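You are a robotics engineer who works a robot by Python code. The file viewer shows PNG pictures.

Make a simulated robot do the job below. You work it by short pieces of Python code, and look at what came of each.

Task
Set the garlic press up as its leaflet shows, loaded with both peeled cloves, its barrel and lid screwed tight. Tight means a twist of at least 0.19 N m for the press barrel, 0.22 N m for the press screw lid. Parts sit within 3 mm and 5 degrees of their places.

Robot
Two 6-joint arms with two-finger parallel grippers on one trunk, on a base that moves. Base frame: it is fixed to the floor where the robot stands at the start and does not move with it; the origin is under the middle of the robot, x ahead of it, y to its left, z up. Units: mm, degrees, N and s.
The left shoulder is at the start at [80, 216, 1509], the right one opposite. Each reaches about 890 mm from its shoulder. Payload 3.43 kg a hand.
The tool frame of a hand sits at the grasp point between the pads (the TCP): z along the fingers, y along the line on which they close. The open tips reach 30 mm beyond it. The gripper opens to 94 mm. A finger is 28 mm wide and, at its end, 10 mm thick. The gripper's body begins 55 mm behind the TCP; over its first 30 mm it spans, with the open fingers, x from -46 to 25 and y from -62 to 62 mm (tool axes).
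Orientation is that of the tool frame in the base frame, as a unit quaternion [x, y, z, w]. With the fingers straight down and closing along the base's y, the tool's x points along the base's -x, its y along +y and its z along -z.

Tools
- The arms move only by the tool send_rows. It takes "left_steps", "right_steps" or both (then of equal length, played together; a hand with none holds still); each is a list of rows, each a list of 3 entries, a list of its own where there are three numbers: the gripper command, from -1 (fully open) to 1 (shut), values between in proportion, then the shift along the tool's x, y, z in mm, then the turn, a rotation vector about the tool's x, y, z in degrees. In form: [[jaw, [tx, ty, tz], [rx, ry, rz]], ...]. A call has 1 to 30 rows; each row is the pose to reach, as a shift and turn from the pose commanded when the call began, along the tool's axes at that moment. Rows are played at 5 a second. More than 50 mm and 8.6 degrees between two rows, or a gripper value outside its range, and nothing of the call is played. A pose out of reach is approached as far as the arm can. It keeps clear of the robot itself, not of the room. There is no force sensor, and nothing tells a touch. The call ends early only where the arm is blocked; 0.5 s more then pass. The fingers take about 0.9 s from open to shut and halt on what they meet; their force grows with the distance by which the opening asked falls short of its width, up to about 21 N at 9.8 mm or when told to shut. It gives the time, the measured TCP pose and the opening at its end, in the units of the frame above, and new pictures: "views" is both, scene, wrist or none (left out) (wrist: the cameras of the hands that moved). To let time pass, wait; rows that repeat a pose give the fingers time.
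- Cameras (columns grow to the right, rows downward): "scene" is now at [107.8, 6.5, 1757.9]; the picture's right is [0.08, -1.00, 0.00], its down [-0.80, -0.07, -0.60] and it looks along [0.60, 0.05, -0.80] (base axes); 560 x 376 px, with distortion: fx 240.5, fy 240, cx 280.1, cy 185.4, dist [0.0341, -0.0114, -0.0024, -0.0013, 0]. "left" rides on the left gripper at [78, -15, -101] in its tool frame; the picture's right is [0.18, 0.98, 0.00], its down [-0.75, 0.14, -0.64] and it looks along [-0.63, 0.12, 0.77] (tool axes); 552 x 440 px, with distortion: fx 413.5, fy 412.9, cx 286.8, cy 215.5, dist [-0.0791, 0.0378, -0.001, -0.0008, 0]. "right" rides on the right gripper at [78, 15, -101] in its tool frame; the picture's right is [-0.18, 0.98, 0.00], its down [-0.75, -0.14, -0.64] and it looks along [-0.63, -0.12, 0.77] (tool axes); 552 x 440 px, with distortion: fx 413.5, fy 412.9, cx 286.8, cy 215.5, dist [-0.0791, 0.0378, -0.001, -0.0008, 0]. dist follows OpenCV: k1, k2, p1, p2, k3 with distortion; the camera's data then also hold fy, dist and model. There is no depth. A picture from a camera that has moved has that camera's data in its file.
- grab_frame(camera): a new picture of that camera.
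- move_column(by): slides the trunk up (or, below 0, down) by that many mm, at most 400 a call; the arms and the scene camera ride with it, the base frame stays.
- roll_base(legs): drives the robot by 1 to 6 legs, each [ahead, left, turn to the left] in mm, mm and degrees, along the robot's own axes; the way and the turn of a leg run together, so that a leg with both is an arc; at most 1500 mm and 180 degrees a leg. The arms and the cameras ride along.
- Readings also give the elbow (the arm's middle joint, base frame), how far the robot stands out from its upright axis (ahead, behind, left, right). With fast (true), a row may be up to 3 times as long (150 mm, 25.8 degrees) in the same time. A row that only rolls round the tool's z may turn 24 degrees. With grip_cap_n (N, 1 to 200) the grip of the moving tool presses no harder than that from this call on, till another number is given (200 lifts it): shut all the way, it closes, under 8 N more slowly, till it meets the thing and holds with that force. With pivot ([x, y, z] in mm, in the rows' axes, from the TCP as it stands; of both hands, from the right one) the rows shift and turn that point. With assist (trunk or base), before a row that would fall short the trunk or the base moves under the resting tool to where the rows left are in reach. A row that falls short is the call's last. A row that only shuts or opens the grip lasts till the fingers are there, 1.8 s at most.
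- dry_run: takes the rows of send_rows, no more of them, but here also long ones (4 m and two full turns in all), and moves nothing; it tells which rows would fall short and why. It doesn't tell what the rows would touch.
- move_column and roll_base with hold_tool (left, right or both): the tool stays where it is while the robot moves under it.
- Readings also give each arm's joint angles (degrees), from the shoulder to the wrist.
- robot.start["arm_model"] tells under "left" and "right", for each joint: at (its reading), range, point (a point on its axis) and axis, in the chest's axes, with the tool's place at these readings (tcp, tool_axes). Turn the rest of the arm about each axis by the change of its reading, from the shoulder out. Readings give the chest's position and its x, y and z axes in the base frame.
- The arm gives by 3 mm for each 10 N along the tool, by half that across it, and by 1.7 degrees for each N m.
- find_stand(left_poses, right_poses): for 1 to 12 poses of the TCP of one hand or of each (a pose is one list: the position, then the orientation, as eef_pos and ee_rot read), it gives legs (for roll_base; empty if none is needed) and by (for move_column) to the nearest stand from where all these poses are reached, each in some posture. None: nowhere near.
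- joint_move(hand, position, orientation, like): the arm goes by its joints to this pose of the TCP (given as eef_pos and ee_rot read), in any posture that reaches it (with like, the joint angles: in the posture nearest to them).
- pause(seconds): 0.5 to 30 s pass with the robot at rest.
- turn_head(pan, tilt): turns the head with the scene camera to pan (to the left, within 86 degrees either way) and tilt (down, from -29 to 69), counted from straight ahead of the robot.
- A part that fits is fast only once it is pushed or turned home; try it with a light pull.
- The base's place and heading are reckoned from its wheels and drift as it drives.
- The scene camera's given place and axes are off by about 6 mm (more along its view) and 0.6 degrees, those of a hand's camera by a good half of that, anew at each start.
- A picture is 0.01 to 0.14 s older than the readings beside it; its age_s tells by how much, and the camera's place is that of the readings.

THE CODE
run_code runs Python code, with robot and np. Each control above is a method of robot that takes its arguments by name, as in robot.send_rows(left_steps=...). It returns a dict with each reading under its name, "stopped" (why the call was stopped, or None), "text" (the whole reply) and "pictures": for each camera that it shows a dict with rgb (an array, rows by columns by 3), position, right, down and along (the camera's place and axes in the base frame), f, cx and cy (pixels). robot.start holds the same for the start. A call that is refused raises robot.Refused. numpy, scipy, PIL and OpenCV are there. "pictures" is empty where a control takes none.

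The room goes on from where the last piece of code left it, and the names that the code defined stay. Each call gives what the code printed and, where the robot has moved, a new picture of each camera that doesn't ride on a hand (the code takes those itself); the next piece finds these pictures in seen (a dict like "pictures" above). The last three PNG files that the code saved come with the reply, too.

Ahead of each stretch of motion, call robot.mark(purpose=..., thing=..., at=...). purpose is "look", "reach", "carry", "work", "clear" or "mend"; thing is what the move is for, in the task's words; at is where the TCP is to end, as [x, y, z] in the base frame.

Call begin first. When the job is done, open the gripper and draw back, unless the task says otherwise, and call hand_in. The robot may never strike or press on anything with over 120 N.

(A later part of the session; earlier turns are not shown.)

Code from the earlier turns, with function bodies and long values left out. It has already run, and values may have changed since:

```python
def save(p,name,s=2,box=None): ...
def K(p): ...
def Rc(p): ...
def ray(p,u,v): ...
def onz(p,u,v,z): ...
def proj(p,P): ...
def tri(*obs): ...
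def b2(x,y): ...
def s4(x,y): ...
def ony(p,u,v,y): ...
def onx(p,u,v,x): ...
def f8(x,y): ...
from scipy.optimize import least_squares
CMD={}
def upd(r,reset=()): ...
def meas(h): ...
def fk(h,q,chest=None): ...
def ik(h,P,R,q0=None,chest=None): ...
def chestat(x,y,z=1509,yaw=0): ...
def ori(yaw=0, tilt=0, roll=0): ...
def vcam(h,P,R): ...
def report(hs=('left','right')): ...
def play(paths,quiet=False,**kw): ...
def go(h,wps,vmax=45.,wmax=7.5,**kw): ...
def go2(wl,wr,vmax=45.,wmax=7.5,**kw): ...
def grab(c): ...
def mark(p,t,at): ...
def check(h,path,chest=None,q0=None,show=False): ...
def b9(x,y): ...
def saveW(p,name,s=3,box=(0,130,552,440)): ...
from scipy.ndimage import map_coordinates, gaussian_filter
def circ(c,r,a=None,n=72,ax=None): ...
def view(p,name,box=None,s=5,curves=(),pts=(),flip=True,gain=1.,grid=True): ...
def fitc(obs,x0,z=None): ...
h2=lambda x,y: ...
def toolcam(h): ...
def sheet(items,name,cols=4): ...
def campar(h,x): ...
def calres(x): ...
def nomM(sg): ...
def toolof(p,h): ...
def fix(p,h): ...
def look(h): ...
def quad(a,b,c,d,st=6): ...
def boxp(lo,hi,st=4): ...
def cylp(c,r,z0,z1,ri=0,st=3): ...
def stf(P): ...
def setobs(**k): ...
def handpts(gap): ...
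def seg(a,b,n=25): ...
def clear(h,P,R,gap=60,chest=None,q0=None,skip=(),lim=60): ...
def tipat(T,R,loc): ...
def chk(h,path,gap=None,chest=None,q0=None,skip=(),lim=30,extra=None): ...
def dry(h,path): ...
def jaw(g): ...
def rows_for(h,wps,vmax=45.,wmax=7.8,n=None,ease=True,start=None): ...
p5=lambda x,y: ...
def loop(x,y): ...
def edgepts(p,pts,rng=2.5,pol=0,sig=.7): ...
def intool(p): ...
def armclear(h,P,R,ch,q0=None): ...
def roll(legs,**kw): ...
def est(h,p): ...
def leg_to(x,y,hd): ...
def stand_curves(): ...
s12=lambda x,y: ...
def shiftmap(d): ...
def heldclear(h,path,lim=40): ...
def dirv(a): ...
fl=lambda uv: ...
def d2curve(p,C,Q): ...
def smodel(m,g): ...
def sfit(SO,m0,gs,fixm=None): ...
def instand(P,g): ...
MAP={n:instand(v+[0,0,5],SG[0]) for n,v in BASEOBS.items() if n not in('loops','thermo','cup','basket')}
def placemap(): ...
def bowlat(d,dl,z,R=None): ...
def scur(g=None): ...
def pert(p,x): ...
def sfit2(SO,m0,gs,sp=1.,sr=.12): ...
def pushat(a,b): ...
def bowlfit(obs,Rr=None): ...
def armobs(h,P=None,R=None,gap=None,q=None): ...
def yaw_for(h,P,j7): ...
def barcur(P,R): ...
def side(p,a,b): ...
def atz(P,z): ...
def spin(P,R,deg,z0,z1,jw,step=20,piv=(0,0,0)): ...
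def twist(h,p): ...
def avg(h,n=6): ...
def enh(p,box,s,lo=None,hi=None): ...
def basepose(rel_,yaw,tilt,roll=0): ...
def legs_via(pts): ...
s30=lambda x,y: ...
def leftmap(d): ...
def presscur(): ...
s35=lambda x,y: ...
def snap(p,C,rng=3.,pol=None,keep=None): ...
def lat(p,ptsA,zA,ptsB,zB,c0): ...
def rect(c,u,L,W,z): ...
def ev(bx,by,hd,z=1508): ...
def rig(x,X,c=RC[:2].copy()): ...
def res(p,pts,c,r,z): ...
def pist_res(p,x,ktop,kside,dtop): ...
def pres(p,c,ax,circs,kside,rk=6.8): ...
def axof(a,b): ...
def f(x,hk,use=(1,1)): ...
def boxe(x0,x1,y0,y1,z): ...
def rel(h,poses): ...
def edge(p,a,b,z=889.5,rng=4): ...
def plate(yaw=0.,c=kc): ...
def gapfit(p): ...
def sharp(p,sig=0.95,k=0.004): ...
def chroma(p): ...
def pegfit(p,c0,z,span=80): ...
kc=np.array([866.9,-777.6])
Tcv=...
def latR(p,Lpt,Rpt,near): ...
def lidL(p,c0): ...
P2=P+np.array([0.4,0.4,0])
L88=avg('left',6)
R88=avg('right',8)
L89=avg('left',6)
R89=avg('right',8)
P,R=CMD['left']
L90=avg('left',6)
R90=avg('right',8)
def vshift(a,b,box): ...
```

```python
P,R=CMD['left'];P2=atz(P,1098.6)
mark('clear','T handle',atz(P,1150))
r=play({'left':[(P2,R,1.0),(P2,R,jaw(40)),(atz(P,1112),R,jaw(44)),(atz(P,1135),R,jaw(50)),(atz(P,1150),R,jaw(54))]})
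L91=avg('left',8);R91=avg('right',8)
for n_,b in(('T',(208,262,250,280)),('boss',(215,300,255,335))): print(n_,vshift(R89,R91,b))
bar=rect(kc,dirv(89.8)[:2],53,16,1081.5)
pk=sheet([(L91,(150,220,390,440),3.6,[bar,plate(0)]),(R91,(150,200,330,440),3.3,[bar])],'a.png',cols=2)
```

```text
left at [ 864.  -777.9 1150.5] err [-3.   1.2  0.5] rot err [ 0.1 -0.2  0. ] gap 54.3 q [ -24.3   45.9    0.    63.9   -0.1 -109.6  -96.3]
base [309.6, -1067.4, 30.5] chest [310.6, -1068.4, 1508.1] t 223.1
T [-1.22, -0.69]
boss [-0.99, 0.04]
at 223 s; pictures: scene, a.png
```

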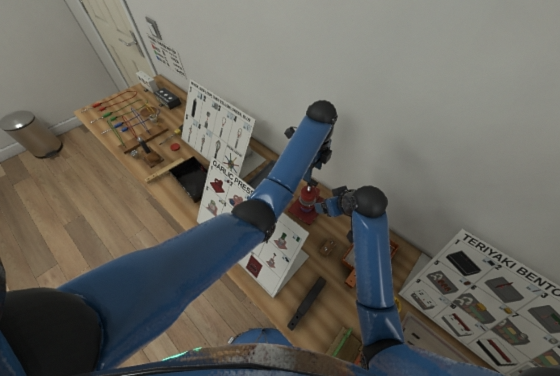

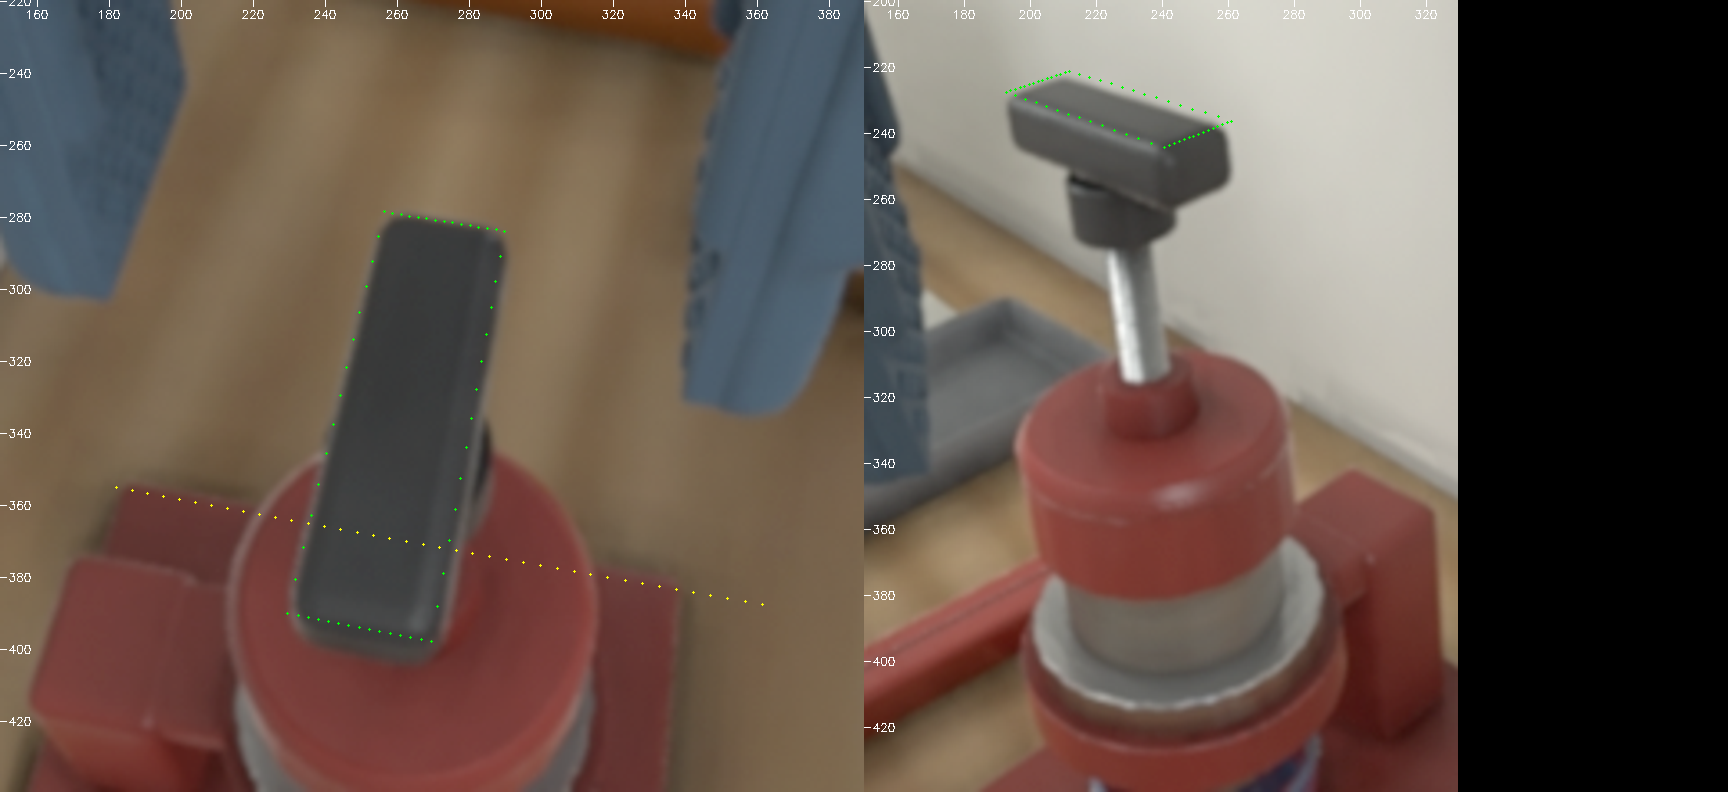

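```python
setobs(rarm=None,larm=None)
XR2=np.array([778.,-938.,1095.]);RR2=ori(57,20)
XL2=np.array([795.,-700.,1215.]);RL3=ori(-55,22,0)
wl=[([845,-752,1178],ori(-78,8),jaw(60)),(XL2,ori(0,24,55),jaw(60))]
wr=[(XR2,RR2,jaw(80))]
n=len(rows_for('left',wl));pl=rows_for('left',wl,n=n);pr=rows_for('right',wr,n=n)
chk('left',pl,lim=50);chk('right',pr,lim=50)
t=robot.dry_run(left_steps=rel('left',pl),right_steps=rel('right',pr))['text'];print(t)
vc=vcam('right',XR2,RR2);print(fl(proj(vc,[np.r_[kc,900],np.r_[kc,1080]])))
if 'short' not in t:
    mark('clear','garlic press',XL2)
    r=play({'left':pl,'right':pr})
    R92=avg('right',12)
    u0=fl(proj(R92,np.r_[kc,950])[0])
    v92=view(R92,'a.png',box=(int(u0[0])-90,175,int(u0[0])+90,min(440,int(u0[1])+110)),s=6,gain=1.5,curves=[circ(np.r_[kc,951.8],37.4),plate(0)])
```

```text
left 7 rows; ik 4.1 qmin [ -22.8   29.1    0.    65.5    2.5 -115.   -93.5] qmax [ -12.6   45.8    0.   104.6    9.2 -110.5  -68.7] []
right 7 rows; ik 0 qmin [ -11.     1.3    0.   120.3    5.6 -103.4  -13.9] qmax [-10.4   3.3   0.  121.5   7.9 -93.6 -12.9] [(45, 'body-leaf'), (46, 'fing-leaf')]
left hand would fall short: row 3 (row 3: joint 5 at its end (1 is at the shoulder); short by 12.0 mm and 3.0 degrees; another posture of the arm reaches the last pose; with assist the robot looks for a place from which the rows are in reach)
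[[231.0, 315.0], [205.0, 127.0]]
at 223 s; pictures: scene
```

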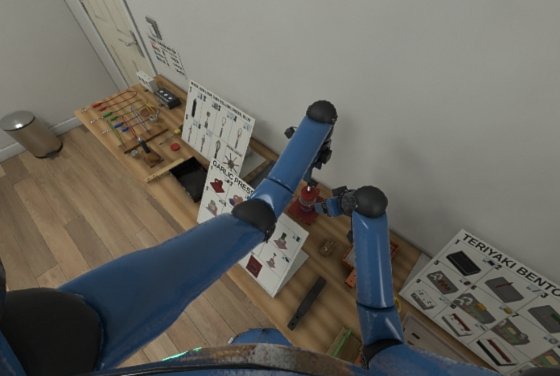

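```python
XL2=np.array([815.,-690.,1205.])
wl=[(XL2,ori(10,26,75),jaw(70))]
n=len(rows_for('left',wl));pl=rows_for('left',wl,n=n);pr=rows_for('right',wr,n=n)
chk('left',pl,lim=50);chk('right',pr,lim=50)
t=robot.dry_run(left_steps=rel('left',pl),right_steps=rel('right',pr))['text'];print(t)
if 'short' not in t:
    mark('clear','garlic press',XL2)
    r=play({'left':pl,'right':pr})
    R92=avg('right',12)
    v92=view(R92,'a.png',box=(140,175,330,380),s=6,gain=1.5,curves=[circ(np.r_[kc,951.8],37.4),plate(0)])
    S9=grab('scene');view(S9,'b.png',box=(0,0,560,376),s=2.6,flip=False,gain=1.2)
```

```text
left 6 rows; ik 0 qmin [ -23.3   29.5    0.    68.5    0.4 -109.8  -94.5] qmax [ -13.8   44.     0.   100.9    3.  -104.6  -80.2] []
right 6 rows; ik 0 qmin [ -11.     1.3    0.   120.4    5.6 -103.4  -13.9] qmax [-10.4   3.2   0.  121.5   7.9 -93.8 -12.9] [(45, 'body-leaf'), (46, 'fing-leaf')]
every row is in reach
left at [ 811.9 -688.1 1205.1] err [-3.1  1.9  0.1] rot err [ 0.2 -0.1 -0.1] gap 73.3 q [ -13.5   29.2    0.   101.7    3.1 -104.9  -80.6]
right at [ 776.5 -937.4 1096.6] err [-1.5  0.6  1.6] rot err [0.1 0.1 0.2] gap 79.5 q [ -10.5    1.4    0.   121.7    5.8 -103.9  -13.9]
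base [309.6, -1067.4, 30.5] chest [310.4, -1068.3, 1508.1] t 225.4
at 225 s; pictures: scene, a.png, b.png
```

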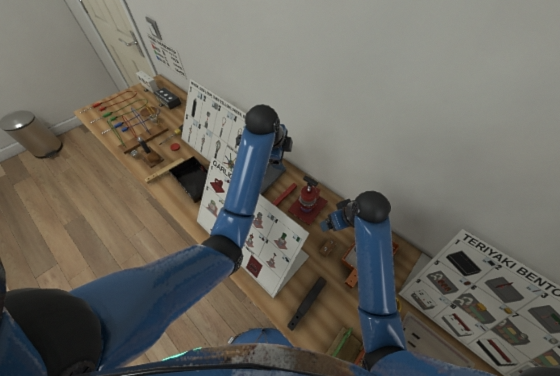

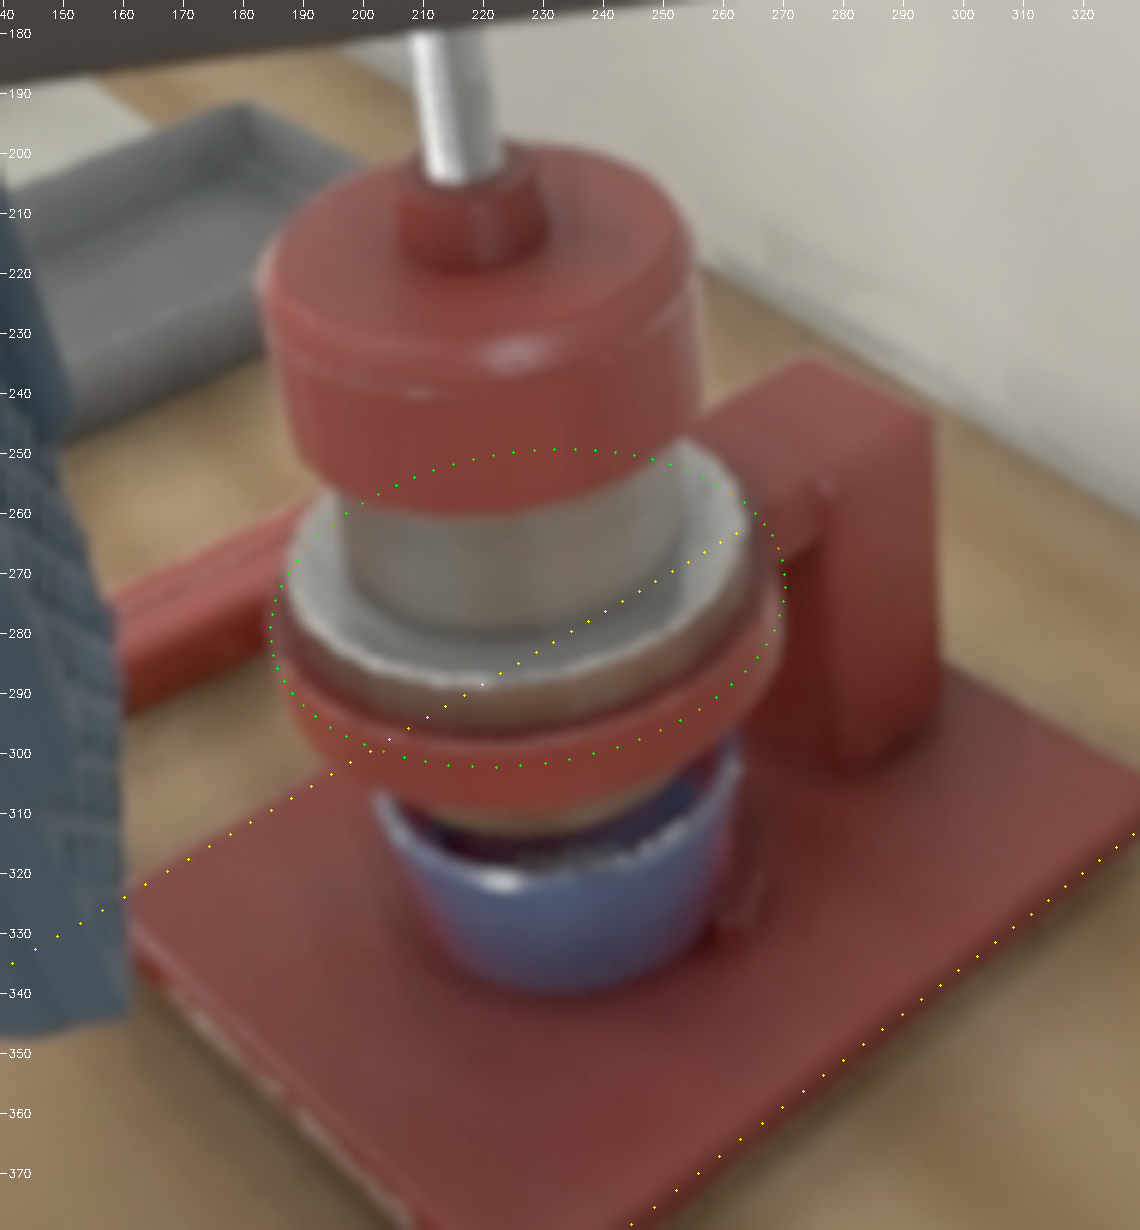

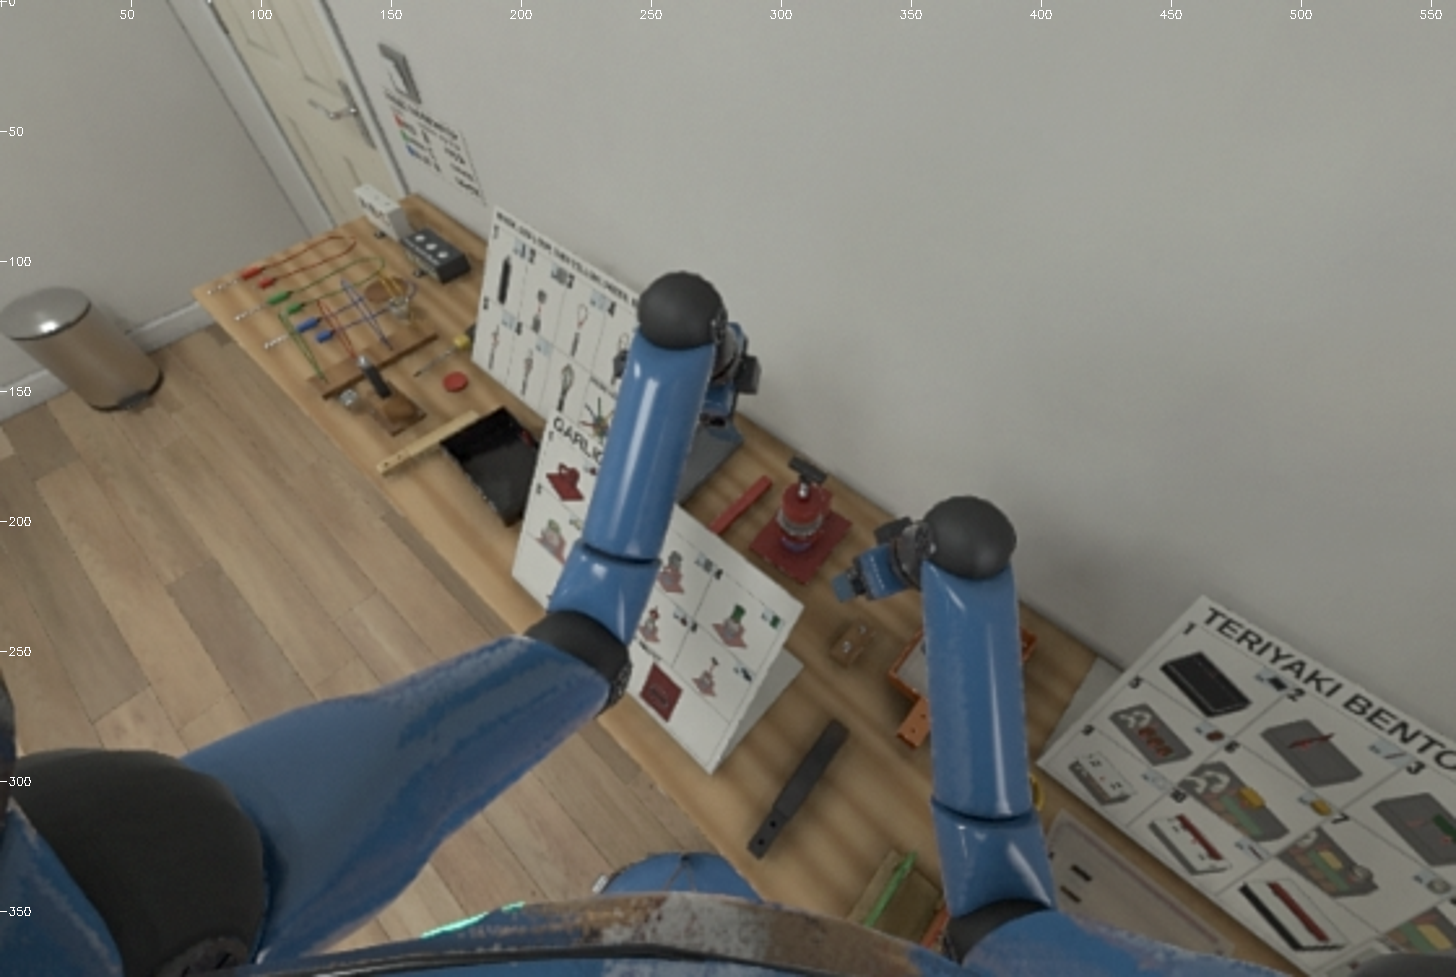

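```python
fg=[v92(*q) for q in[(287,575),(298,615),(335,652),(400,680),(470,689),(560,677),(650,640),(715,590),(748,530),(740,485),(690,440),(325,495)]]
a=fitc([(R92,fg)],[*kc,33,960.5],960.5);print('flange',a)
foot=[v92(*q) for q in[(440,935),(470,968),(510,987),(560,994),(620,985),(670,960),(700,925)]]
for z in(889.5,890.5,891.5): b=fitc([(R92,foot)],[*kc,22,z],z);print('foot',b,b[0][:2]-a[0][:2])
rimb=[v92(*q) for q in[(374,800),(390,838),(440,875),(505,892),(580,887),(650,862),(710,820),(742,768),(738,740)]]
for z in(917,919,921): b=fitc([(R92,rimb)],[*kc,28,z],z);print('rim',b,b[0][:2]-a[0][:2])
print(MAP['bowl'][:,2].max(),np.hypot(*MAP['bowl'][:,:2].T).max())
print(edge(R92,v92(660,1190),v92(1120,835)))
print(onz(R92,*v92(128,918),889.5),onz(R92,*v92(1150,795),889.5))
```

```text
flange (array([ 867.7, -775.4,   33.3,  960.5]), 0.57)
foot (array([ 869.7, -775.3,   22.4,  889.5]), 0.16) [2.  0.2]
foot (array([ 869.1, -776.2,   22.3,  890.5]), 0.15) [ 1.4 -0.7]
foot (array([ 868.5, -777. ,   22.2,  891.5]), 0.15) [ 0.8 -1.6]
rim (array([ 869.4, -775.2,   28.5,  917. ]), 0.31) [1.7 0.2]
rim (array([ 868.1, -777.1,   28.3,  919. ]), 0.3) [ 0.4 -1.7]
rim (array([ 866.8, -779.1,   28. ,  921. ]), 0.3) [-0.9 -3.6]
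917.0 27.600000000000005
(np.float64(0.34), np.float64(54.5), 0.22)
[ 815.2 -728.1  889.5] [ 949.3 -827.5  889.5]
at 225 s; pictures: none, as the robot has not moved
```

```python
v=(kc-R92['position'][:2]);v/=np.linalg.norm(v);nR=np.array([-v[1],v[0]])
for n_,a,b in(('spindle',(416,110),(495,105)),('lid',(268,320),(701,290)),('barrel',(345,560),(686,525)),('ring',(269,630),(786,590)),('bowl rim',(373,795),(743,765)),('bowl low',(425,910),(712,895))):
    m,w=latR(R92,v92(*a),v92(*b),np.r_[kc,950]);print(n_,'lateral',round((m[:2]-kc)@nR,2),'width',round(w,1),'z',round(m[2]))
print('right edge',edge(R92,v92(660,1190),v92(1120,835)),'left edge',edge(R92,v92(150,885),v92(320,778)),'near edge',edge(R92,v92(160,950),v92(420,1195)))
```

```text
spindle lateral 0.91 width 10.2 z 1031
lid lateral 0.29 width 58.1 z 1002
barrel lateral 0.57 width 48.8 z 962
ring lateral -0.12 width 74.7 z 951
bowl rim lateral -1.0 width 56.3 z 917
bowl low lateral 0.01 width 45.1 z 891
right edge (np.float64(0.34), np.float64(54.5), 0.22) left edge (np.float64(0.61), np.float64(56.5), 0.09) near edge (np.float64(1.06), np.float64(54.2), 0.18)
at 225 s; pictures: none, as the robot has not moved
```

Request:
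hand_in()

```text
Handed in.
```

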